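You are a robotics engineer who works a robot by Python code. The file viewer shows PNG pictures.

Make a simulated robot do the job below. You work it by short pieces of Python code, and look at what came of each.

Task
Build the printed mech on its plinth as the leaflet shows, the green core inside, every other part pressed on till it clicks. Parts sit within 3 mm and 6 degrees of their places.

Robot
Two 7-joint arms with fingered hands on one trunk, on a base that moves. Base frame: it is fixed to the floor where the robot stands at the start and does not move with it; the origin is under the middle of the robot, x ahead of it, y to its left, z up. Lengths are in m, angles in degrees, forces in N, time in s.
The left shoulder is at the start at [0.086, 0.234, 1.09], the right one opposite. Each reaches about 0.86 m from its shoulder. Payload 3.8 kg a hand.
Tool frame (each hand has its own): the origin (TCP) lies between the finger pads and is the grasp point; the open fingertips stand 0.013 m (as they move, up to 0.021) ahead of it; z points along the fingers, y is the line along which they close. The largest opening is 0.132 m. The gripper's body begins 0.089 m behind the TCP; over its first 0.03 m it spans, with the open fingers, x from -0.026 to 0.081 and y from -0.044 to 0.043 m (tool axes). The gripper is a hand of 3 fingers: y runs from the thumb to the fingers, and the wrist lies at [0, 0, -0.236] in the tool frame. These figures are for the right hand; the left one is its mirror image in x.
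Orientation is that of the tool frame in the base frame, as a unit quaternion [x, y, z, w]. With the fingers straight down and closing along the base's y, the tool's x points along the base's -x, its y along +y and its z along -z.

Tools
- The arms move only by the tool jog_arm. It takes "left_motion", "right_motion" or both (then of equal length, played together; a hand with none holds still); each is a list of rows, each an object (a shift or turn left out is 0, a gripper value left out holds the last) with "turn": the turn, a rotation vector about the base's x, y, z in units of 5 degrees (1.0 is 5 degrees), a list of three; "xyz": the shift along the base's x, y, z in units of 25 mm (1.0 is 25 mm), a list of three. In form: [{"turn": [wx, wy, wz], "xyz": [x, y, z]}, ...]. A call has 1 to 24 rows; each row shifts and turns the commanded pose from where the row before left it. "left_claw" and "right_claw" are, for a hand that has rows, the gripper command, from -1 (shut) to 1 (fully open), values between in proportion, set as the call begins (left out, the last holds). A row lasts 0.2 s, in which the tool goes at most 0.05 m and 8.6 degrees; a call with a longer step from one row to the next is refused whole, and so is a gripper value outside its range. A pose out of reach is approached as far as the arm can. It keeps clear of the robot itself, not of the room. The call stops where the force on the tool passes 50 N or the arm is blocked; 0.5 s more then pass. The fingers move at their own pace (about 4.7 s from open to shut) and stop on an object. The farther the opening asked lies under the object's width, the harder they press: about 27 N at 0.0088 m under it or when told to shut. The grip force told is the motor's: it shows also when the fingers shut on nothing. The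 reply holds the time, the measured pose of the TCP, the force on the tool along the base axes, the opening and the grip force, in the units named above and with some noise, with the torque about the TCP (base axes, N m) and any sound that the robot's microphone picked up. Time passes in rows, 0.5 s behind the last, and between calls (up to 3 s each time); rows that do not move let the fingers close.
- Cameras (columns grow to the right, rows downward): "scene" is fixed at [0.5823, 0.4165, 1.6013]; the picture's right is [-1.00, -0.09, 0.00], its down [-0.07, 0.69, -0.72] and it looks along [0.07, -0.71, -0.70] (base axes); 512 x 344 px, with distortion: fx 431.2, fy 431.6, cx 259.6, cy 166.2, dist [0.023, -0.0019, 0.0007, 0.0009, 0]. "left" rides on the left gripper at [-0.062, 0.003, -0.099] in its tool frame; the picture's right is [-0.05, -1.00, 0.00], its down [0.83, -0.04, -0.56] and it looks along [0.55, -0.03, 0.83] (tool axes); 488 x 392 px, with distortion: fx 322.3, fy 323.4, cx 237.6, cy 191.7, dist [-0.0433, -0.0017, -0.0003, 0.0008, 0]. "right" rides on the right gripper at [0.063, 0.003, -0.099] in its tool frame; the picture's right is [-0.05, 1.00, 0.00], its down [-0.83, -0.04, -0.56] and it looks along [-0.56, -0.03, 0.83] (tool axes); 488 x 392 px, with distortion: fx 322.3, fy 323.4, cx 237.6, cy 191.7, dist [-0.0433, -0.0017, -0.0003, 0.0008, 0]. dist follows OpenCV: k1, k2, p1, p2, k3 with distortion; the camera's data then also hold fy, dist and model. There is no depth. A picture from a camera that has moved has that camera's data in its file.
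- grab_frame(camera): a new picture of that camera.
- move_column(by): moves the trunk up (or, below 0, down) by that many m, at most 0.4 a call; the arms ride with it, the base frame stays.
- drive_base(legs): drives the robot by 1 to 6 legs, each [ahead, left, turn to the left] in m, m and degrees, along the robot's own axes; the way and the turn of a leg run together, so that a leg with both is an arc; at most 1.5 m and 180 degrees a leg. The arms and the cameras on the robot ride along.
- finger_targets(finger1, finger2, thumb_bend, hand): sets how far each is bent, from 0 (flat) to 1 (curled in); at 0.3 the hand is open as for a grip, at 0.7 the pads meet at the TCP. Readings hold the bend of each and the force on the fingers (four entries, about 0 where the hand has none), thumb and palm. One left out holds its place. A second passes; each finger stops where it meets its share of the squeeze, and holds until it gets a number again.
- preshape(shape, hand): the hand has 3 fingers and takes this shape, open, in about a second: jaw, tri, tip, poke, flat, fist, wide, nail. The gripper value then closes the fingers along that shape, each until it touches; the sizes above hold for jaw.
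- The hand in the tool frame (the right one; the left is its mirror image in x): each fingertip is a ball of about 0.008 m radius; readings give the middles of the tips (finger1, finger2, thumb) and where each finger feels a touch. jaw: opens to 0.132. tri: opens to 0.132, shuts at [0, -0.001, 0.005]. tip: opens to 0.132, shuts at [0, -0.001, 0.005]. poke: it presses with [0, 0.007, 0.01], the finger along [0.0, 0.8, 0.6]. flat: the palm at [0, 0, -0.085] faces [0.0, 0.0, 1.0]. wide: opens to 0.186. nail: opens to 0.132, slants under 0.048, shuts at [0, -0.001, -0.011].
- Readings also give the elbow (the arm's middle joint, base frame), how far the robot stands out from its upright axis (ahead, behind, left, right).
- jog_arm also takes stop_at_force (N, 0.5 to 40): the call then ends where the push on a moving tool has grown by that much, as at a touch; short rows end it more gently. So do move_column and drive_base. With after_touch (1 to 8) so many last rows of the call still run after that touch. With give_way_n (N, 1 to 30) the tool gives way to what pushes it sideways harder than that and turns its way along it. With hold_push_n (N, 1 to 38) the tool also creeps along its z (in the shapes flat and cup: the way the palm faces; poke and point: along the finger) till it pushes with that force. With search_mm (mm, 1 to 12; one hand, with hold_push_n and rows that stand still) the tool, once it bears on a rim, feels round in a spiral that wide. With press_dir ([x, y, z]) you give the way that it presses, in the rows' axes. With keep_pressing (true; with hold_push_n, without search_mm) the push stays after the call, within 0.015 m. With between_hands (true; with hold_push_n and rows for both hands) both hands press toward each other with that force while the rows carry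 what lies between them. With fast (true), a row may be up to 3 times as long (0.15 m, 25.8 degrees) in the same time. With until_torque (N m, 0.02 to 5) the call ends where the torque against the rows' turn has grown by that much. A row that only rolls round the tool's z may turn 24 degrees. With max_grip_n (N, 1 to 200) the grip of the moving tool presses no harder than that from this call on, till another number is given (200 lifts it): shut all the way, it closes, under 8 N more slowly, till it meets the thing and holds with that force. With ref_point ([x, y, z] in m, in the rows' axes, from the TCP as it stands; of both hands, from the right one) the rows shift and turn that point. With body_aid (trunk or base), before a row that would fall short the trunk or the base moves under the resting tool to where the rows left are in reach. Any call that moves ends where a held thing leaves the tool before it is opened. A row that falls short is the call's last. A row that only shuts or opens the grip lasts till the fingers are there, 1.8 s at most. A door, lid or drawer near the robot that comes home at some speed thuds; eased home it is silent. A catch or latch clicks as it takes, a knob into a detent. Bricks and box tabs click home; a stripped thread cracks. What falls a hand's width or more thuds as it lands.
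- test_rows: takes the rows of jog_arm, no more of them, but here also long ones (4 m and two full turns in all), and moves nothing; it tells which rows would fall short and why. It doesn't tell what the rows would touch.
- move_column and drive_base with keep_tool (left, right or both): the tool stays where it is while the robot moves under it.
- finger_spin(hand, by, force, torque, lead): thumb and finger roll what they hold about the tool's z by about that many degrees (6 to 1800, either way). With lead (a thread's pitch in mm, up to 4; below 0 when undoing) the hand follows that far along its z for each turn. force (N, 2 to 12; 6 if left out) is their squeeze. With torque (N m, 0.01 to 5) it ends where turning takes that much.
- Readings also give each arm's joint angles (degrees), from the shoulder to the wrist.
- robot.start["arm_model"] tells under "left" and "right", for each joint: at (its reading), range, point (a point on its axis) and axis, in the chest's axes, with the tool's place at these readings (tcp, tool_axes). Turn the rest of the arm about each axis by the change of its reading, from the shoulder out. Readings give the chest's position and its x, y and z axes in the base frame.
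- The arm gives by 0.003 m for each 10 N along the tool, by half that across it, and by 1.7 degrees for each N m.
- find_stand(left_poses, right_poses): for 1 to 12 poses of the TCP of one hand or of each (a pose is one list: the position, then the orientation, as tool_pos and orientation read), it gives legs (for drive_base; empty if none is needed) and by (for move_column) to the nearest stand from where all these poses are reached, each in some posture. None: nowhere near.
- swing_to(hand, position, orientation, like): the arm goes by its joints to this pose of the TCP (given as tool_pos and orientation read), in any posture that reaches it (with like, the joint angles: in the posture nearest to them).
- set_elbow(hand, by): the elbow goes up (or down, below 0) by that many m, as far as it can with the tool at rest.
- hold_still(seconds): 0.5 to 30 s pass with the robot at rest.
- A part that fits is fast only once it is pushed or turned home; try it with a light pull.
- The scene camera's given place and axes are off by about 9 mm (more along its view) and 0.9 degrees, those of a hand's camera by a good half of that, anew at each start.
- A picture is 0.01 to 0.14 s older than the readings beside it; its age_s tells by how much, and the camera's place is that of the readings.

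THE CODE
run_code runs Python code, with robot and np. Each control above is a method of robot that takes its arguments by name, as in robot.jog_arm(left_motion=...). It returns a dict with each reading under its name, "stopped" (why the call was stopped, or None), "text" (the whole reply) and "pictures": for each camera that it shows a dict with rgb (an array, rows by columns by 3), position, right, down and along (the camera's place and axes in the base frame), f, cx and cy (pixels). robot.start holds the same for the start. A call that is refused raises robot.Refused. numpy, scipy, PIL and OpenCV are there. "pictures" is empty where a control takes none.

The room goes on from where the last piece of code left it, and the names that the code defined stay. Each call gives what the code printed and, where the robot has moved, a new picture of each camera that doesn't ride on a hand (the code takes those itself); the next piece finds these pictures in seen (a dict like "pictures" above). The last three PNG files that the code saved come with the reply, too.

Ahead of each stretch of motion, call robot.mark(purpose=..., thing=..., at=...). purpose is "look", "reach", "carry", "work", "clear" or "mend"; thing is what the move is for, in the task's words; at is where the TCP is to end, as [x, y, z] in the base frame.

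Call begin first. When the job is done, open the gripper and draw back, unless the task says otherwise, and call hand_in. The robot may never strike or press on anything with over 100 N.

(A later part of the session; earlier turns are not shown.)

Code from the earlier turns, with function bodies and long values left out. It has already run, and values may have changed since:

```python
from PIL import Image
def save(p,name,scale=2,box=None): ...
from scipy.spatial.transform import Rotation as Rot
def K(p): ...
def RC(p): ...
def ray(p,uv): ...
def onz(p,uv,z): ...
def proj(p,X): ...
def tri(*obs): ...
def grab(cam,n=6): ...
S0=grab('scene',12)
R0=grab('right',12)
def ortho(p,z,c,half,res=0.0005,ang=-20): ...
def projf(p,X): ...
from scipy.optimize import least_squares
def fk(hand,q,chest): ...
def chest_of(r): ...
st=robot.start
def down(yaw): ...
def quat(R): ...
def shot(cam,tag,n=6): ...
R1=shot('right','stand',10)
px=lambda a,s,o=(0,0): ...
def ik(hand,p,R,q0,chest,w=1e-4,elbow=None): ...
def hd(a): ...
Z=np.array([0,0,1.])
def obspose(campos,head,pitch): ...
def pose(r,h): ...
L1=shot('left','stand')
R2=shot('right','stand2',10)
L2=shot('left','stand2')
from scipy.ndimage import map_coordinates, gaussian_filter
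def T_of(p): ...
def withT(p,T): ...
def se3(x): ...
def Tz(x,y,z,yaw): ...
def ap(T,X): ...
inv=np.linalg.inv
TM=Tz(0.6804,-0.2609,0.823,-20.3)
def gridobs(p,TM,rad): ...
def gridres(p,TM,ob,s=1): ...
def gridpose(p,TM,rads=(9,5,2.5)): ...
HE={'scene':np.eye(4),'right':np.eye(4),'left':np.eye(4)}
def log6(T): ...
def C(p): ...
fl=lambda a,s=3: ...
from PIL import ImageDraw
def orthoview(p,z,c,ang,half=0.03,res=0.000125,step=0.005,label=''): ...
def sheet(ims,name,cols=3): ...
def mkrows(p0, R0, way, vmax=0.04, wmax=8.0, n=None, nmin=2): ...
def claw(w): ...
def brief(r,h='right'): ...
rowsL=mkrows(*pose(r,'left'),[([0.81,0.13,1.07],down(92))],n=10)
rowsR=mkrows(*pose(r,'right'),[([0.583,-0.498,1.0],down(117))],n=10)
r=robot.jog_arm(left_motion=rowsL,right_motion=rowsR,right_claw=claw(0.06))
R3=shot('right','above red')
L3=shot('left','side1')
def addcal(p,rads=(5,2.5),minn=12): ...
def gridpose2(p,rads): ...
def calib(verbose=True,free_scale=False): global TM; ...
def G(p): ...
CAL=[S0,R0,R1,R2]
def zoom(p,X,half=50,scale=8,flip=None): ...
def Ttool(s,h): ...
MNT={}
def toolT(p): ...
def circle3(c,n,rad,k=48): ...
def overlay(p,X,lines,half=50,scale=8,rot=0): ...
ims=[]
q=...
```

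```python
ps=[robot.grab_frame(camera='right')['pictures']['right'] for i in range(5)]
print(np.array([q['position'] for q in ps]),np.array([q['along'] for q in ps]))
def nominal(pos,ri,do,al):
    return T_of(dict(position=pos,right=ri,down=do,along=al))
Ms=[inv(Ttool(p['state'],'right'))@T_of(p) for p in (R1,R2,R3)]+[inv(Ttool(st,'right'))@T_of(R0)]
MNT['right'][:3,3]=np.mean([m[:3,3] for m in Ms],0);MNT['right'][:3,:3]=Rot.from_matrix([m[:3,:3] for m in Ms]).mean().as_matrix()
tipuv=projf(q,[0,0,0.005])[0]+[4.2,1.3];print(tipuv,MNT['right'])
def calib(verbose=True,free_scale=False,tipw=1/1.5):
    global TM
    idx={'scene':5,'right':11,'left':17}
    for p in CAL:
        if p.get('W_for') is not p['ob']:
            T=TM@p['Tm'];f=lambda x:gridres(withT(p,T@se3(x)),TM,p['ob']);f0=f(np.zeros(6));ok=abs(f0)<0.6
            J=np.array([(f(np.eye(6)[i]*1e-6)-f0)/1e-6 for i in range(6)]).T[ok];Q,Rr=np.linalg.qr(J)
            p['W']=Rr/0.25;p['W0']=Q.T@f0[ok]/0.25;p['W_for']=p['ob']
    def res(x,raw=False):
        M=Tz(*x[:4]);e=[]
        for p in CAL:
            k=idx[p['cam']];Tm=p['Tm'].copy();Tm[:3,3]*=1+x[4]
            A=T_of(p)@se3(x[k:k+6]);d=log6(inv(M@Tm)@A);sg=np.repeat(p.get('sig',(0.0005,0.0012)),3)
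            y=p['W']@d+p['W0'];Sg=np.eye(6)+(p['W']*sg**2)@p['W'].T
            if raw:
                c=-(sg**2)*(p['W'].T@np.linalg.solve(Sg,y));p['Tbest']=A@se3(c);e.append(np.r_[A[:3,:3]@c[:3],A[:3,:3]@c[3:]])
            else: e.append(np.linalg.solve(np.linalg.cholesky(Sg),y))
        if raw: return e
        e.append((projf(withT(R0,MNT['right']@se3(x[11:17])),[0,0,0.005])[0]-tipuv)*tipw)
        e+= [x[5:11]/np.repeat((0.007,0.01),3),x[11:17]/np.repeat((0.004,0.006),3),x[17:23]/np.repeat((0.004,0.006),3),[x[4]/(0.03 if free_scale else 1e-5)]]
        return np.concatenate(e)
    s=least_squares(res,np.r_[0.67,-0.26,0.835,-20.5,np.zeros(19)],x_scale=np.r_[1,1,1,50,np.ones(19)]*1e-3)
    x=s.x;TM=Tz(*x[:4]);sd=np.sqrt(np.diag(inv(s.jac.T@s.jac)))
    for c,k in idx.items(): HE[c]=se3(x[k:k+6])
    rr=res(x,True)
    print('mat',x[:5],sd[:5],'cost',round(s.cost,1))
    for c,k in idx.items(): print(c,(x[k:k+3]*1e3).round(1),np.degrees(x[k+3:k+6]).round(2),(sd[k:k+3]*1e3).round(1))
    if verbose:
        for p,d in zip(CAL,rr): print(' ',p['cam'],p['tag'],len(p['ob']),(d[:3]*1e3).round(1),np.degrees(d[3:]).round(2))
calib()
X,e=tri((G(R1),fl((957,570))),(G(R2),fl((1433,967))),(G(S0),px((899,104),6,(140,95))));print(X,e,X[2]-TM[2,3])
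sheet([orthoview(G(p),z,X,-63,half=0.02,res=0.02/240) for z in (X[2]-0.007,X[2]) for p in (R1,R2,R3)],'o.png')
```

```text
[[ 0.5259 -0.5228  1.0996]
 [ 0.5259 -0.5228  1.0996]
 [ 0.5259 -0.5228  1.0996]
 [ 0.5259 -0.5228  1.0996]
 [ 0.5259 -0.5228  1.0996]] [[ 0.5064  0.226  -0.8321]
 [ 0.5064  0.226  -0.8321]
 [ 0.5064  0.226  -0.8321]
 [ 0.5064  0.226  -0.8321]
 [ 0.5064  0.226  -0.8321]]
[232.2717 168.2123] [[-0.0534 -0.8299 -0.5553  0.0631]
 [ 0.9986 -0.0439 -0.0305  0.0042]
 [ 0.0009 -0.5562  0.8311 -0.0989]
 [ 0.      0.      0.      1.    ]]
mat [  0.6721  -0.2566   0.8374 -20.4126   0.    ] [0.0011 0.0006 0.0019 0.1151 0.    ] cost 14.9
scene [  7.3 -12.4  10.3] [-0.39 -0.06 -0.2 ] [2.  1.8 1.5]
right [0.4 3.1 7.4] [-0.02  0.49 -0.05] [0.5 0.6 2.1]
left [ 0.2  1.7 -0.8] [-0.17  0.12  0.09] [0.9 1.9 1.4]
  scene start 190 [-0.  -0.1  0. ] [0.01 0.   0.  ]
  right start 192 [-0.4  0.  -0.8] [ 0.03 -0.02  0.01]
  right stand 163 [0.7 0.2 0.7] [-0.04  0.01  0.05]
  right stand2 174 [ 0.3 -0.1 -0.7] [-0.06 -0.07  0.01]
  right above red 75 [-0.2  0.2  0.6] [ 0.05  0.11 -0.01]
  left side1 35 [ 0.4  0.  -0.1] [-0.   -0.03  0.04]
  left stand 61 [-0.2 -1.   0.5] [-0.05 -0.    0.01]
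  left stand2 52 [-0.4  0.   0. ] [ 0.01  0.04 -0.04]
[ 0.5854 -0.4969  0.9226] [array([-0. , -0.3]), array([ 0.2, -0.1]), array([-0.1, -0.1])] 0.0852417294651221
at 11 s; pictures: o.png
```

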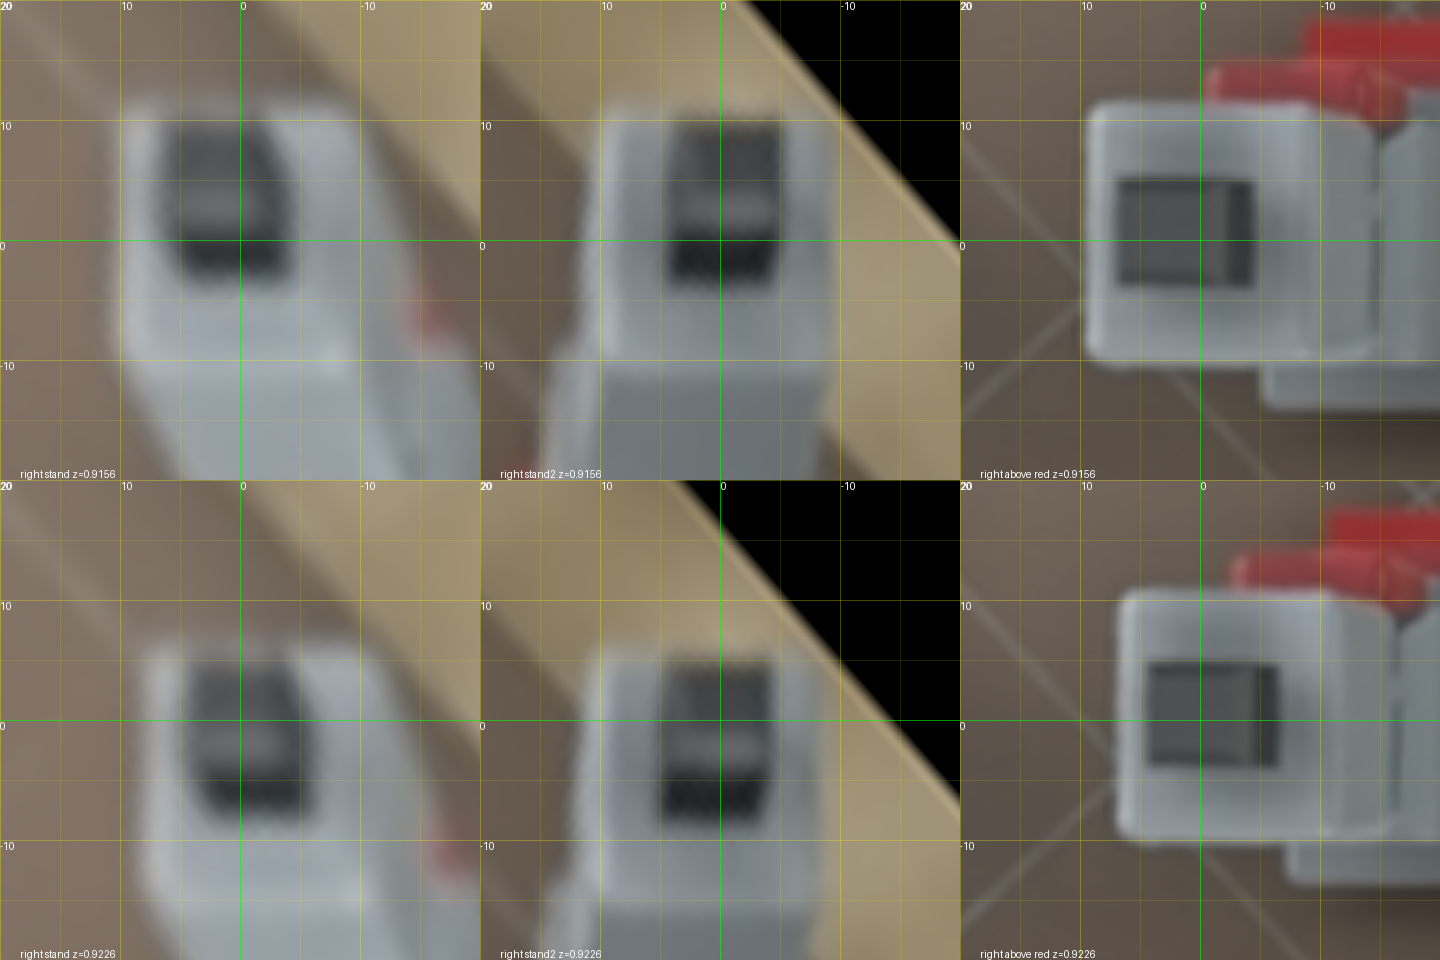

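```python
def cur(h):
    p=robot.grab_frame(camera=h)['pictures'][h];T=T_of(p)@inv(MNT[h]);return T[:3,3],T[:3,:3]
def go(right=None,left=None,n=None,vmax=0.04,wmax=8.0,**kw):
    global r
    ways={h:(w if isinstance(w,list) else [w]) for h,w in dict(right=right,left=left).items() if w is not None}
    c={h:cur(h) for h in ways}
    if n is None: n=max(len(mkrows(*c[h],w,vmax,wmax)) for h,w in ways.items())
    a={h+'_motion':mkrows(*c[h],w,vmax,wmax,n=n) for h,w in ways.items()}
    if kw.pop('test',False): print(n,robot.test_rows(**a)['text']);return
    r=robot.jog_arm(**a,**kw)
    for h in ways: brief(r,h)
def still(n=1,**kw):
    global r
    r=robot.jog_arm(right_motion=[{'xyz':[0,0,0]}]*n,**kw);brief(r);print(r['right_fingertips'])
PL=np.array([0.768,-0.070,0])
pL,RL=obspose(PL+0.23*hd(77)+0.90*Z,257,27)
RED=X+0.0006*hd(-63)
robot.mark(purpose='reach',thing='red leg',at=[RED[0],RED[1],0.912])
go(right=([RED[0],RED[1],0.912],down(117)),left=(pL+0.05*Z,RL))
R4=shot('right','at red');L4=shot('left','obs0');print(cur('right')[0])
save(R4['rgb'][::-1,::-1],'r.png',2);save(L4['rgb'][::-1,::-1],'l.png',2)
```

```text
right t 13.7 pos [ 0.5854 -0.4974  0.9118] yaw 117.18 z [-0.0015 -0.0024 -1.    ] F [-0.2, -0.1, -0.3] T [-0.03, -0.04, 0.01] open 0.0589 grip 0.1 [0.0, 0.1, 0.0, 0.0, 0.0, 0.1] q [90.1, 135.1, -80.3, 111.9, -68.0, 74.3, 62.3] elbow [0.2966, -0.4657, 1.2194]
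   >> left joints allow a turn about the tool's z of: [210.0, -200.0]
   >> right joints allow a turn about the tool's z of: [110.0, -230.0]
left t 13.7 pos [0.7958 0.0427 0.962 ] yaw 166.99 z [-0.1999 -0.8673 -0.456 ] F [0.1, 0.4, 0.4] T [-0.01, 0.0, 0.0] open 0.132 grip 0.1 [0.1, 0.0, 0.0, 0.0, 0.0, 0.0] q [101.1, 54.4, -67.1, 82.8, -35.5, 59.3, 18.6] elbow [0.6216, 0.45, 1.0666]
   >> left joints allow a turn about the tool's z of: [210.0, -200.0]
   >> right joints allow a turn about the tool's z of: [110.0, -230.0]
[ 0.5857 -0.4978  0.912 ]
at 14 s; pictures: scene, r.png, l.png
```

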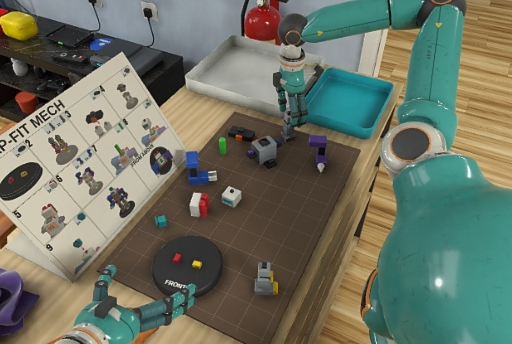

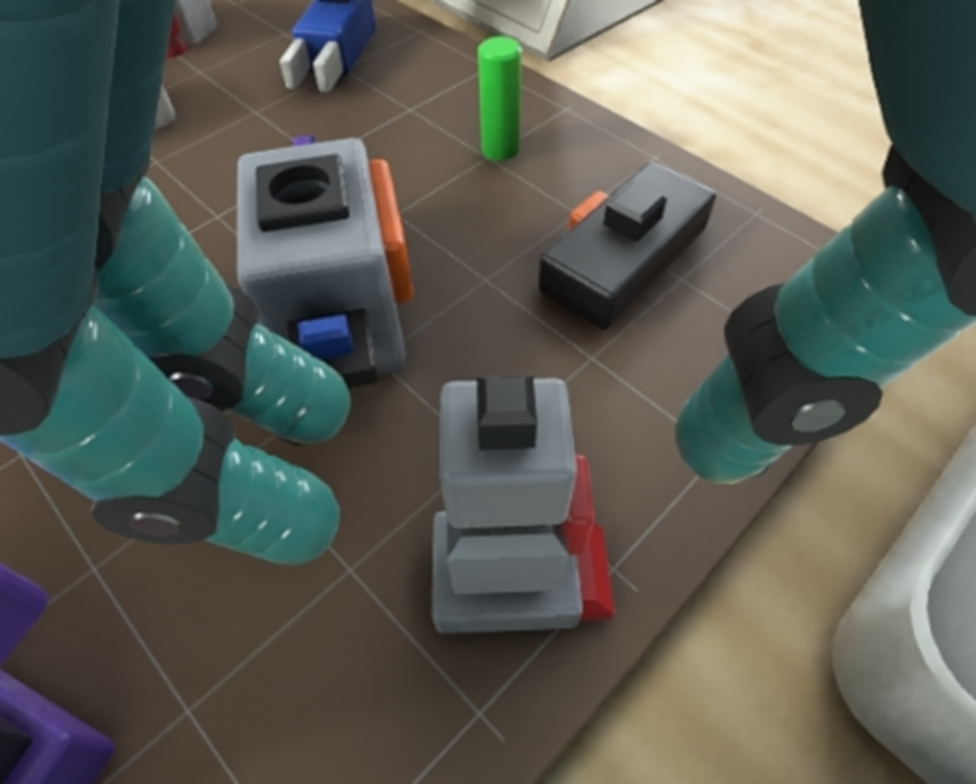

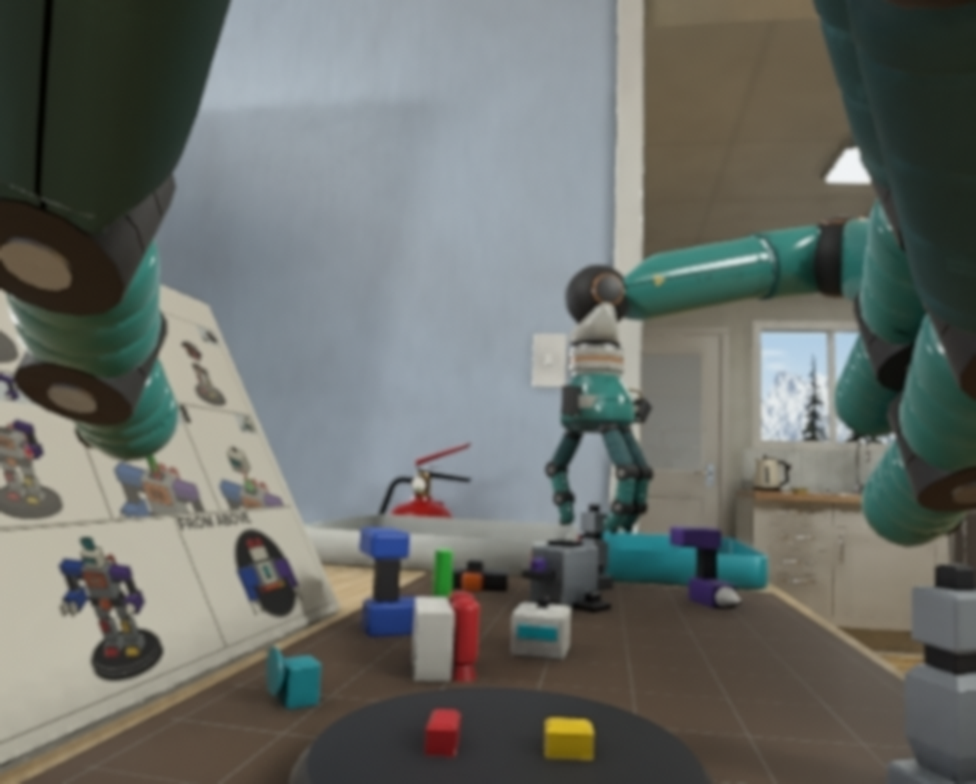

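```python
addcal(R4);addcal(L4,minn=5);calib()
def boxl(T,x,y,z):
    import itertools
    c=np.array(list(itertools.product(x,y,z)))*1e-3;L=[]
    for i in range(8):
        for b in (1,2,4):
            if not i&b: L.append(ap(T,c[[i,i|b]]))
    return L
LEG=[((-4.5,4.5),(-4.5,4.5),(78,85)),((-11,11),(-10,10),(59,78)),((-16,19),(-14,14),(0,13))]
def model(T,M): return [l for b in M for l in boxl(T,*b)]
robot.mark(purpose='reach',thing='red leg',at=[RED[0],RED[1],0.912])
still(1,right_claw=-1,max_grip_n=27)
R5=shot('right','grip red')
Tred=Tz(RED[0],RED[1],TM[2,3],-63)
sheet([overlay(G(p),ap(Tred,[0,0,0.055]),model(Tred,LEG),80,5,180) for p in (R4,R5)],'z.png')
```

```text
at red 44 0.046 [ 1.2 -0.3 -0.5] [0.07 0.03 0.01]
obs0 63 0.055 [-1.1  3.3 -1.5] [ 0.07 -0.2   0.17]
mat [  0.6721  -0.257    0.8391 -20.629    0.    ] [0.0006 0.0005 0.0009 0.0606 0.    ] cost 19.8
scene [  4.9 -13.9   9.3] [-0.38  0.09 -0.05] [1.3 1.2 1.1]
right [0.6 3.6 5.9] [-0.02  0.39  0.14] [0.5 0.5 1. ]
left [ 0.6  2.2 -2.9] [-0.08  0.04  0.27] [0.7 1.  0.5]
  scene start 190 [-0.  -0.1  0. ] [ 0.01  0.   -0.  ]
  right start 192 [-0.2  1.  -0.6] [ 0.01 -0.02  0.01]
  right stand 163 [0.8 0.5 0.9] [-0.05  0.02  0.05]
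  right stand2 174 [ 0.5 -0.2 -0.5] [-0.08 -0.09  0.  ]
  right above red 75 [-0.7  0.2  0.9] [ 0.05  0.11 -0.01]
  left side1 35 [ 0.5 -0.3 -0. ] [-0.03 -0.03  0.05]
  left stand 61 [-0.6 -0.7  0.2] [-0.02  0.02 -0.02]
  left stand2 52 [-0.5 -0.  -0.2] [ 0.02  0.06 -0.06]
  right at red 44 [ 0.5 -0.1 -0.3] [ 0.03  0.01 -0.  ]
  left obs0 63 [-0.3  0.3  0. ] [ 0.04  0.   -0.  ]
right t 15.9 pos [ 0.5854 -0.4974  0.9118] yaw 117.18 z [-0.0015 -0.0024 -1.    ] F [-0.1, -0.8, 0.4] T [0.02, 0.01, 0.01] open 0.0169 grip 18.6 [10.0, 9.0, 0.0, 0.0, 20.0, 0.1] q [90.1, 135.1, -80.3, 111.9, -67.9, 74.3, 62.3] elbow [0.2948, -0.4658, 1.2187]
   >> left_mean force: [-0.07, 0.07, -0.09]
   >> right_mean force: [-0.06, -0.04, 0.16]
   >> right_touch: [[0.0113, 0.0126, 0.0051], [-0.008, 0.0135, 0.0054], [-0.0004, -0.0094, 0.0039]]
   >> right joints allow a turn about the tool's z of: [110.0, -230.0]
[[0.0118, 0.0182, 0.005], [-0.0121, 0.0179, 0.0046], [0.0011, -0.0133, 0.0042]]
at 16 s; pictures: scene, z.png
```

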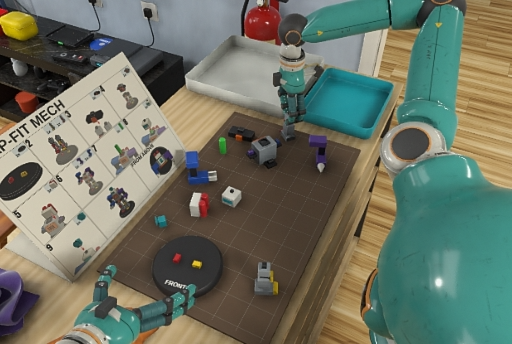

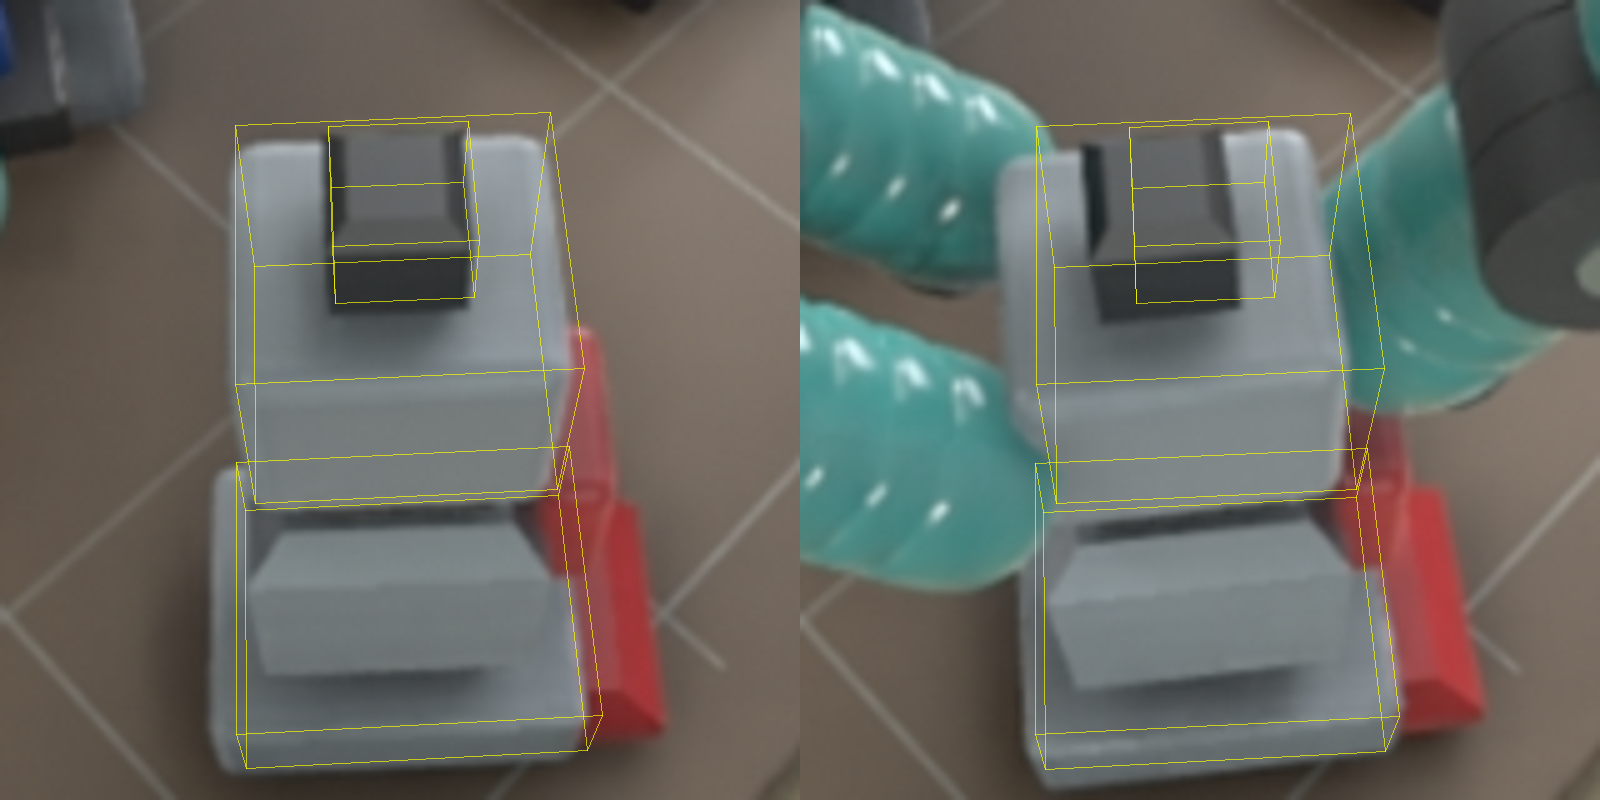

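```python
def rect(x0,x1,y0,y1,z): return [[x0,y0,z],[x1,y0,z],[x1,y1,z],[x0,y1,z]]
def Box(x0,x1,y0,y1,z0,z1,c=0): return (np.array([rect(x0,x1,y0,y1,z0),rect(x0,x1,y0,y1,z1)],float),c)
def Peg(x,y,a,b,z0,z1,t=1.5,h=2.5): return (np.array([rect(x-a,x+a,y-b,y+b,z0),rect(x-a,x+a,y-b,y+b,z1-h),rect(x-a+t,x+a-t,y-b+t,y+b-t,z1)],float),0)
def Cyl(x,y,rad,z0,z1,c=0,n=32):
    t=np.arange(n)*2*np.pi/n;return (np.array([np.c_[x+rad*np.cos(t),y+rad*np.sin(t),np.full(n,z)] for z in (z0,z1)]),c)
def unit(v): return v/(np.linalg.norm(v,axis=-1,keepdims=True)+1e-12)
def edges_of(prims):
    A=[];B=[];N1=[];N2=[];Cc=[];I=[];PLn=[]
    for i,(V,c) in enumerate(prims):
        k,n,_=V.shape;W=np.roll(V,-1,1)
        S=unit(np.cross(W[:-1]-V[:-1],V[1:]-V[:-1]));up=unit(np.cross(V[0,1]-V[0,0],V[0,2]-V[0,1]))
        F=np.concatenate([np.tile(-up,(1,n,1)),S,np.tile(up,(1,n,1))])
        A+=[V.reshape(-1,3),V[:-1].reshape(-1,3)];B+=[W.reshape(-1,3),V[1:].reshape(-1,3)]
        N1+=[F[:-1].reshape(-1,3),np.roll(S,1,1).reshape(-1,3)];N2+=[F[1:].reshape(-1,3),S.reshape(-1,3)]
        m=(2*k-1)*n;Cc.append(np.full(m,c));I.append(np.full(m,i))
        nn=np.r_[S.reshape(-1,3),[-up,up]];pp=np.r_[V[:-1].reshape(-1,3),[V[0,0],V[-1,0]]];PLn.append((nn,(nn*pp).sum(1)))
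    return [np.concatenate(v) for v in (A,B,N1,N2,Cc,I)]+[PLn]
def spts(E,e,t,m):
    A,B,N1,N2,Cc=[v[e] for v in E[:5]];dot=(N1*N2).sum(1)[:,None]
    d1=-unit(N2-dot*N1);d2=-unit(N1-dot*N2)
    return A+(B-A)*t[:,None]+Cc[:,None]*((1-m)[:,None]*d1+m[:,None]*d2)
def fingermask(rgb):
    R_,G_,B_=rgb[...,0],rgb[...,1],rgb[...,2];return (G_>R_*1.22+3)&(B_>R_*1.12)&(G_>B_*0.9)
def samples(p,T,E,step=4):
    A,B,N1,N2,Cc,I,PLn=E;o=ap(inv(T),p['position'])*1e3
    v=unit(o-(A+B)/2);f1=(N1*v).sum(1);f2=(N2*v).sum(1);dot=(N1*N2).sum(1)
    use=((f1>0)!=(f2>0))|((f1>0.1)&(f2>0.1)&(dot<0.9))
    e=[];t=[]
    Lp=np.linalg.norm(projf(p,ap(T,A*1e-3))-projf(p,ap(T,B*1e-3)),axis=1);L3=np.linalg.norm(A-B,axis=1)
    for k in np.where(use&(Lp<2000))[0]:
        mg=min(0.45,(Cc[k]+0.3)/L3[k]+2/Lp[k]);n=max(1,int(Lp[k]*(1-2*mg)/step+1))
        e+=[k]*n;t+=list(mg+(1-2*mg)*(np.arange(n)+.5)/n)
    e=np.array(e);t=np.array(t);sil=(f1[e]>0)!=(f2[e]>0);fc=f1[e]+f2[e]>0
    m=np.where(sil,np.where((f1[e]>0)==fc,1.,0.),0.5);X=spts(E,e,t,m);vis=np.ones(len(e),bool);D=unit(o-X)
    for i,(nn,dd) in enumerate(PLn):
        num=dd-0.15-X@nn.T;den=D@nn.T+1e-12;s=num/den
        lo=np.where(den<0,s,0).max(1).clip(0);hi=np.where(den>0,s,1e9).min(1);vis&=~((lo<hi)&(I[e]!=i))
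    w=np.where(sil|(Cc[e]==0),1.,0.35)
    return e[vis],t[vis],m[vis],w[vis]
def match(p,T,E,rad,fm=True,skip=()):
    e,t,m,w=samples(p,T,E);X=spts(E,e,t,m);uv=projf(p,ap(T,X*1e-3))
    tt=unit(projf(p,ap(T,(X+0.1*unit(E[1][e]-E[0][e]))*1e-3))-uv);nn=np.c_[-tt[:,1],tt[:,0]]
    s=np.arange(-rad-1.5,rad+1.51,0.25);Q=uv[:,None,None]+s[None,:,None,None]*nn[:,None,None]+np.array([-1.2,0,1.2])[None,None,:,None]*tt[:,None,None]
    img=p['rgb'];col=np.stack([map_coordinates(img[...,c],[Q[...,1],Q[...,0]],order=1) for c in range(3)],-1).mean(2)
    g=np.linalg.norm(gaussian_filter(col,(0,2,0),order=(0,1,0),mode='nearest'),axis=2)*4
    pk=np.zeros_like(g,bool);pk[:,1:-1]=(g[:,1:-1]>g[:,:-2])&(g[:,1:-1]>=g[:,2:])
    sc=np.sqrt(g)*pk*np.exp(-0.5*(s/(0.7*rad))**2)*(abs(s)<=rad);k=sc.argmax(1).clip(1,len(s)-2);ii=np.arange(len(e))
    a,b,c=g[ii,k-1],g[ii,k],g[ii,k+1];d=s[k]+0.125*(a-c)/np.minimum(a-2*b+c,-1e-9)
    H,W=img.shape[:2];ok=(sc.max(1)>0)&(b>3)&(uv[:,0]>rad+3)&(uv[:,1]>rad+3)&(uv[:,0]<W-rad-4)&(uv[:,1]<H-rad-4)&~np.isin(E[5][e],skip)
    if fm: ok&=~(fingermask(col).mean(1)>0.15)
    w=w*np.clip(b/12,0,1)
    return e[ok],t[ok],m[ok],w[ok],(uv+d[:,None]*nn)[ok],nn[ok]
def fit(build,dims,T0,views,dof=(0,1,5),free=(),rads=(5,3,2,1.5),fm=True,skip=(),psig=(0.005,0.1),dsig=2.,verbose=True,piv=(0,0,0)):
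    # views: list of cams, or (cam, pre) with world pose = pre @ T
    views=[v if isinstance(v,tuple) else (v,np.eye(4)) for v in views];dims=dict(dims);dof=list(dof);free=list(free);d0=np.array([dims[k] for k in free])
    Pv=se3(np.r_[np.array(piv)*1e-3,0,0,0]);sg=np.r_[(np.repeat(psig,3) if len(psig)==2 else np.array(psig))[dof],np.full(len(free),dsig)]
    def unpack(x):
        x=x*sg;y=np.zeros(6);y[dof]=x[:len(dof)];d=dict(dims);d.update(zip(free,d0+x[len(dof):]));return T0@Pv@se3(y)@inv(Pv),d
    x=np.zeros(len(sg));E0=edges_of(build(**dims))
    for rad in rads:
        T,d=unpack(x);E=edges_of(build(**d));Ms=[match(p,pre@T,E,rad,fm,skip) for p,pre in views]
        def res(x):
            T,d=unpack(x);E=edges_of(build(**d)) if free else E0
            return np.concatenate([((projf(p,ap(pre@T,spts(E,*M[:3])*1e-3))-M[4])*M[5]).sum(1)*M[3] for (p,pre),M in zip(views,Ms)]+[x*0.5])
        s=least_squares(res,x,loss='cauchy',f_scale=0.5,max_nfev=12);x=s.x
    T,d=unpack(x)
    if verbose:
        sd=0.7*np.sqrt(np.diag(np.linalg.pinv(s.jac.T@s.jac)))*sg
        print('n',[len(M[0]) for M in Ms],'med',np.median(abs(s.fun)).round(2),'sd',[round(v*(1e3 if k<3 else 57.3),2) for k,v in zip(dof,sd)],{k:round(float(d[k]),1) for k in free});show(T)
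    return T,d
def show(T,tag=''):
    print(tag,'pos',T[:3,3],'yaw,pitch,roll',Rot.from_matrix(T[:3,:3]).as_euler('ZYX',degrees=True).round(2))
def draw(p,T,prims,size=520,margin=1.25,extra=()):
    E=edges_of(prims);e,t,m,w=samples(p,T,E,step=1.5);uv=projf(p,ap(T,spts(E,e,t,m)*1e-3));uv=uv[uv[:,0]>-5000]
    for T2,pr2 in extra:
        E=edges_of(pr2);e,t,m,w=samples(p,T2,E,step=1.5);uv=np.r_[uv,projf(p,ap(T2,spts(E,e,t,m)*1e-3))]
    lo=uv.min(0).clip(0);hi=np.minimum(uv.max(0),p['rgb'].shape[1::-1]);c=((lo+hi)/2).round().astype(int);half=max(10,int((hi-lo).max()/2*margin)+2)
    box=(c[0]-half,c[1]-half,c[0]+half,c[1]+half);sc=size/(2*half)
    im=Image.fromarray((255*(p['rgb'].clip(0,255)/255)**0.75).astype(np.uint8)).crop(box).resize((size,size),Image.BICUBIC);d=ImageDraw.Draw(im)
    for u in (uv-box[:2]+.5)*sc-.5: d.rectangle([u[0]-.5,u[1]-.5,u[0]+.5,u[1]+.5],fill=(255,255,0))
    return im.rotate(180) if p.get('cam')!='scene' and p['down'][2]>0.2 else im
def leg(ta=11,tb=10,tz=78,t0=59,pa=4.5,pz=85,fb=-18,ff=18,fw=14,fz=13,sa=13,sb=12,sz=52,st=2,sh=5,ka=8,kb=8,toe=27,tw=12,c=1,pt=1.5,ph=2.5,kf=16,kw=9,k0=40,k1=60):
    toeV=np.array([rect(ff,toe,-tw,tw,0),rect(ff,toe-5,-tw+1,tw-1,10)],float)
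    return [Peg(0,0,pa,pa,tz,pz,pt,ph),Box(-ta,ta,-tb,tb,t0,tz,c),Box(fb,ff,-fw,fw,0,fz,c),Peg(0,0,sa,sb,fz,sz,st,sh),Box(-ka,ka,-kb,kb,sz,t0),(toeV,0),Box(11,kf,-kw,kw,k0,k1,1)]
import inspect
def defaults(f): return {k:v.default for k,v in inspect.signature(f).parameters.items()}
DL=defaults(leg)
vs=[G(p) for p in (R4,R3,R2,R1,S0,R0)]
import time;t0=time.time()
Tred,DL=fit(leg,DL,Tred,vs,free=[k for k in DL if k!='c'],rads=(5,4,3,2,1.5))
print(time.time()-t0)
sheet([draw(p,Tred,leg(**DL)) for p in vs],'z.png')
```

```text
n [253, 160, 87, 78, 52, 83] med 0.18 sd [np.float64(0.03), np.float64(0.08), np.float64(0.21)] {'ta': 11.0, 'tb': 10.0, 'tz': 77.8, 't0': 58.1, 'pa': 4.5, 'pz': 86.9, 'fb': -18.0, 'ff': 18.1, 'fw': 14.1, 'fz': 14.6, 'sa': 12.0, 'sb': 11.2, 'sz': 51.1, 'st': 3.0, 'sh': 5.1, 'ka': 8.8, 'kb': 8.5, 'toe': 27.8, 'tw': 12.0, 'pt': 1.4, 'ph': 1.7, 'kf': 16.6, 'kw': 7.3, 'k0': 34.7, 'k1': 56.2}
 pos [ 0.5847 -0.4974  0.8391] yaw,pitch,roll [-63.47   0.     0.  ]
1.7101221084594727
at 16 s; pictures: z.png
```

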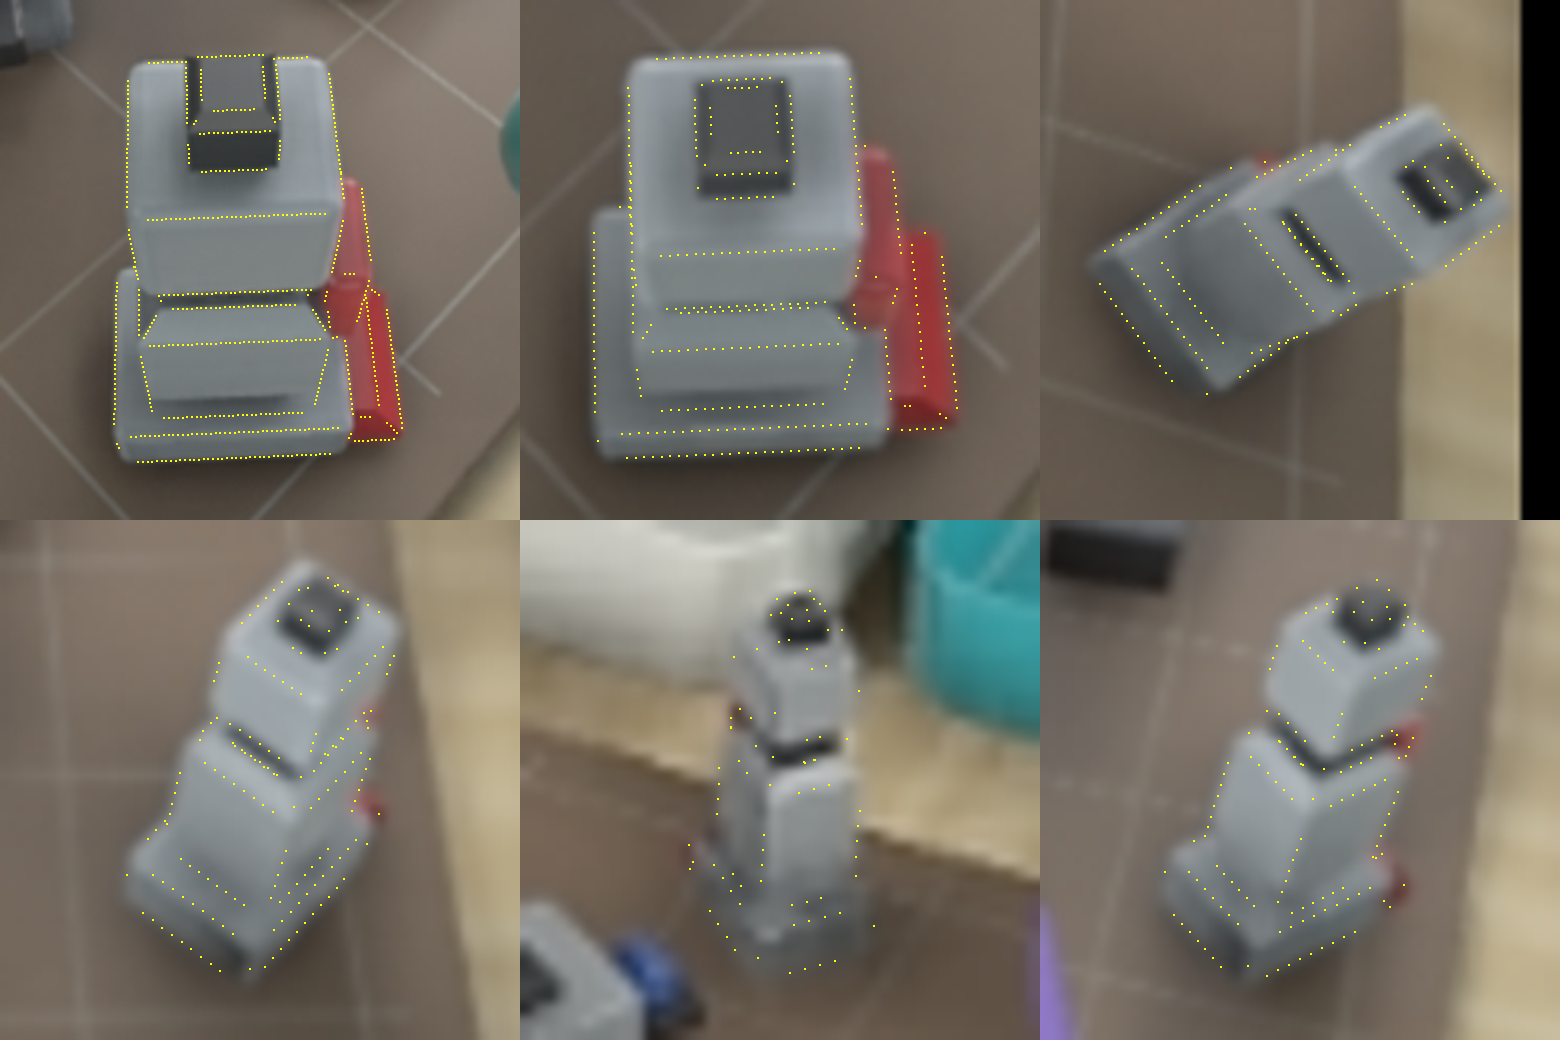

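```python
DL['fz']=17
Tred,DL=fit(leg,DL,Tred,vs,free=[k for k in DL if k!='c'],rads=(4,3,2,1.5))
def plinth(R=70,h=20,s=22,ra=7,rb=4.5,ya=4.5,yb=7,pz=29): return [Cyl(0,0,R,0,h,1,48),Peg(0,-s,ra,rb,h,pz,1.4,1.7),Peg(0,s,ya,yb,h,pz,1.4,1.7)]
DP=defaults(plinth);vp=[G(p) for p in (S0,R0,R2,L3,L4)]
Tpl,DP=fit(plinth,DP,Tz(0.768,-0.07,TM[2,3],77),vp,free=list(DP))
R5['Tbest']=T_of(R5)@inv(T_of(R4))@R4['Tbest']
T0=Tred@se3([0,0,0,0,np.radians(-2.5),np.radians(3)])
Th,_=fit(leg,DL,T0,[G(R5)],dof=range(6),rads=(8,5,3,2,1.5))
sheet([draw(p,Tpl,plinth(**DP)[(0 if i<2 else 1):]) for i,p in enumerate(vp)]+[draw(G(R5),Th,leg(**DL))],'z.png')
```

```text
n [252, 161, 88, 77, 52, 83] med 0.18 sd [np.float64(0.03), np.float64(0.08), np.float64(0.21)] {'ta': 11.0, 'tb': 10.0, 'tz': 77.8, 't0': 58.1, 'pa': 4.5, 'pz': 86.9, 'fb': -18.0, 'ff': 18.1, 'fw': 14.1, 'fz': 14.8, 'sa': 12.0, 'sb': 11.2, 'sz': 51.1, 'st': 3.1, 'sh': 5.1, 'ka': 8.8, 'kb': 8.5, 'toe': 27.8, 'tw': 12.0, 'pt': 1.4, 'ph': 1.7, 'kf': 16.6, 'kw': 7.2, 'k0': 34.5, 'k1': 56.1}
 pos [ 0.5847 -0.4974  0.8391] yaw,pitch,roll [-63.46   0.     0.  ]
n [91, 85, 94, 74, 65] med 0.3 sd [np.float64(0.17), np.float64(0.11), np.float64(0.5)] {'R': 71.8, 'h': 16.0, 's': 22.0, 'ra': 8.1, 'rb': 5.2, 'ya': 5.4, 'yb': 8.2, 'pz': 28.3}
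 pos [ 0.7689 -0.0699  0.8391] yaw,pitch,roll [77.19  0.    0.  ]
n [219] med 0.11 sd [np.float64(0.08), np.float64(0.1), np.float64(0.32), np.float64(0.11), np.float64(0.07), np.float64(0.26)] {}
 pos [ 0.5853 -0.4991  0.8399] yaw,pitch,roll [-60.19  -2.7   -0.05]
at 16 s; pictures: z.png
```

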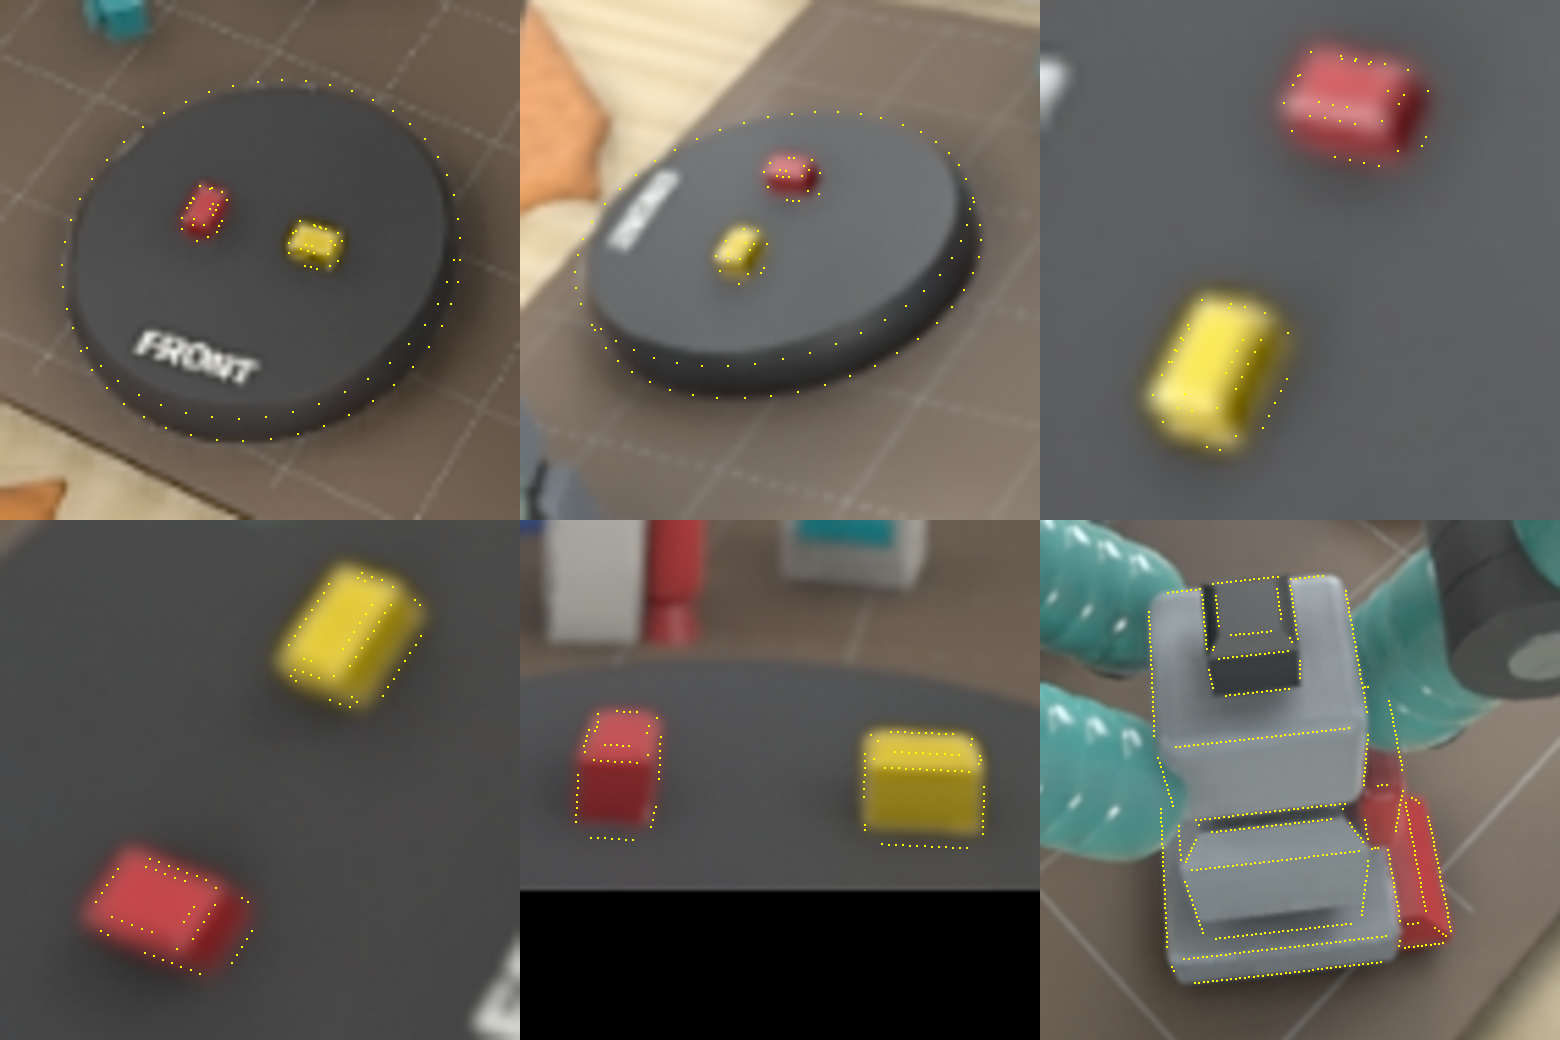

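```python
def Lathe(x,y,prof,n=48):
    t=np.arange(n)*2*np.pi/n;return (np.array([np.c_[x+a*np.cos(t),y+a*np.sin(t),np.full(n,z)] for a,z in prof]),0)
def plinth(R=72,R2=68,h1=12,h=18,s=22,a=8,b=5,pz=28.5): return [Lathe(0,0,[(R,0),(R,h1),(R2,h)]),Peg(0,-s,a,b,h,pz,1.4,1.7),Peg(0,s,b,a,h,pz,1.4,1.7)]
DP=defaults(plinth)
Tpl,DP=fit(plinth,DP,Tpl,vp,free=list(DP))
def camtool(p): return withT(p,MNT['right']@HE['right'])
IH=MNT['right']@HE['right']@inv(R5['Tbest'])@Th
def tr(x=0,y=0,z=0): return se3([x*1e-3,y*1e-3,z*1e-3,0,0,0])
def toolfor(Tpart,dz=0):
    T=tr(z=dz)@Tpart@inv(IH);return T[:3,3],T[:3,:3]
goal=Tpl@tr(0,-22,DP['h'])
p0,Rc=cur('right');pe,Re=toolfor(goal,22)
robot.mark(purpose='carry',thing='red leg',at=toolfor(goal)[0].tolist())
way=[(p0+0.05*Z,Rc),(p0+[0.015,0.03,0.095],down(130)),(pe+[-0.015,-0.04,0.05],down(245)),(pe,Re)]
go(right=way,left=(pL,RL),test=True)
go(right=way,left=(pL,RL))
R6=shot('right','hover red');L5=shot('left','hover red')
save(R6['rgb'][::-1,::-1],'r.png',2);save(L5['rgb'][::-1,::-1],'l.png',2)
```

```text
n [113, 104, 117, 123, 90] med 0.15 sd [np.float64(0.11), np.float64(0.09), np.float64(0.45)] {'R': 71.7, 'R2': 67.2, 'h1': 8.6, 'h': 17.8, 's': 22.0, 'a': 8.2, 'b': 5.3, 'pz': 28.3}
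 pos [ 0.7689 -0.0699  0.8391] yaw,pitch,roll [77.04  0.    0.  ]
20 every row is in reach
left fingertips at the last pose, as now bent (base frame): [[0.724, 0.059, 0.897], [0.721, 0.048, 0.918], [0.868, 0.021, 0.909]]
right fingertips at the last pose, as now bent (base frame): [[0.796, -0.093, 0.947], [0.772, -0.086, 0.947], [0.793, -0.058, 0.947]]
right t 20.5 pos [ 0.7923 -0.071   0.951 ] yaw 254.02 z [-0.0166 -0.0461 -0.9988] F [-0.1, 0.5, -0.3] T [0.02, -0.01, 0.0] open 0.0145 grip 21.8 [16.8, 3.6, 0.0, 0.1, 18.0, 0.1] q [114.0, 58.3, -66.2, 95.1, -81.6, 102.0, -8.3] elbow [0.6508, -0.3166, 1.1354]
   >> right_touch: [[0.0103, 0.0159, 0.005], [-0.006, 0.0057, 0.0027], [0.0018, -0.0058, 0.0027]]
   >> left joints allow a turn about the tool's z of: [200.0, -210.0]
   >> right joints allow a turn about the tool's z of: [180.0, -160.0]
left t 20.5 pos [0.7949 0.0416 0.9112] yaw 167.15 z [-0.1967 -0.8664 -0.4589] F [0.5, 0.2, 0.0] T [0.0, -0.02, 0.02] open 0.132 grip 0.0 [0.0, 0.1, 0.1, 0.0, 0.0, 0.1] q [97.0, 52.6, -68.4, 81.7, -36.5, 57.3, 13.9] elbow [0.6245, 0.4441, 1.0426]
   >> right_touch: [[0.0103, 0.0159, 0.005], [-0.006, 0.0057, 0.0027], [0.0018, -0.0058, 0.0027]]
   >> left joints allow a turn about the tool's z of: [200.0, -210.0]
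   >> right joints allow a turn about the tool's z of: [180.0, -160.0]
at 20 s; pictures: scene, r.png, l.png
```

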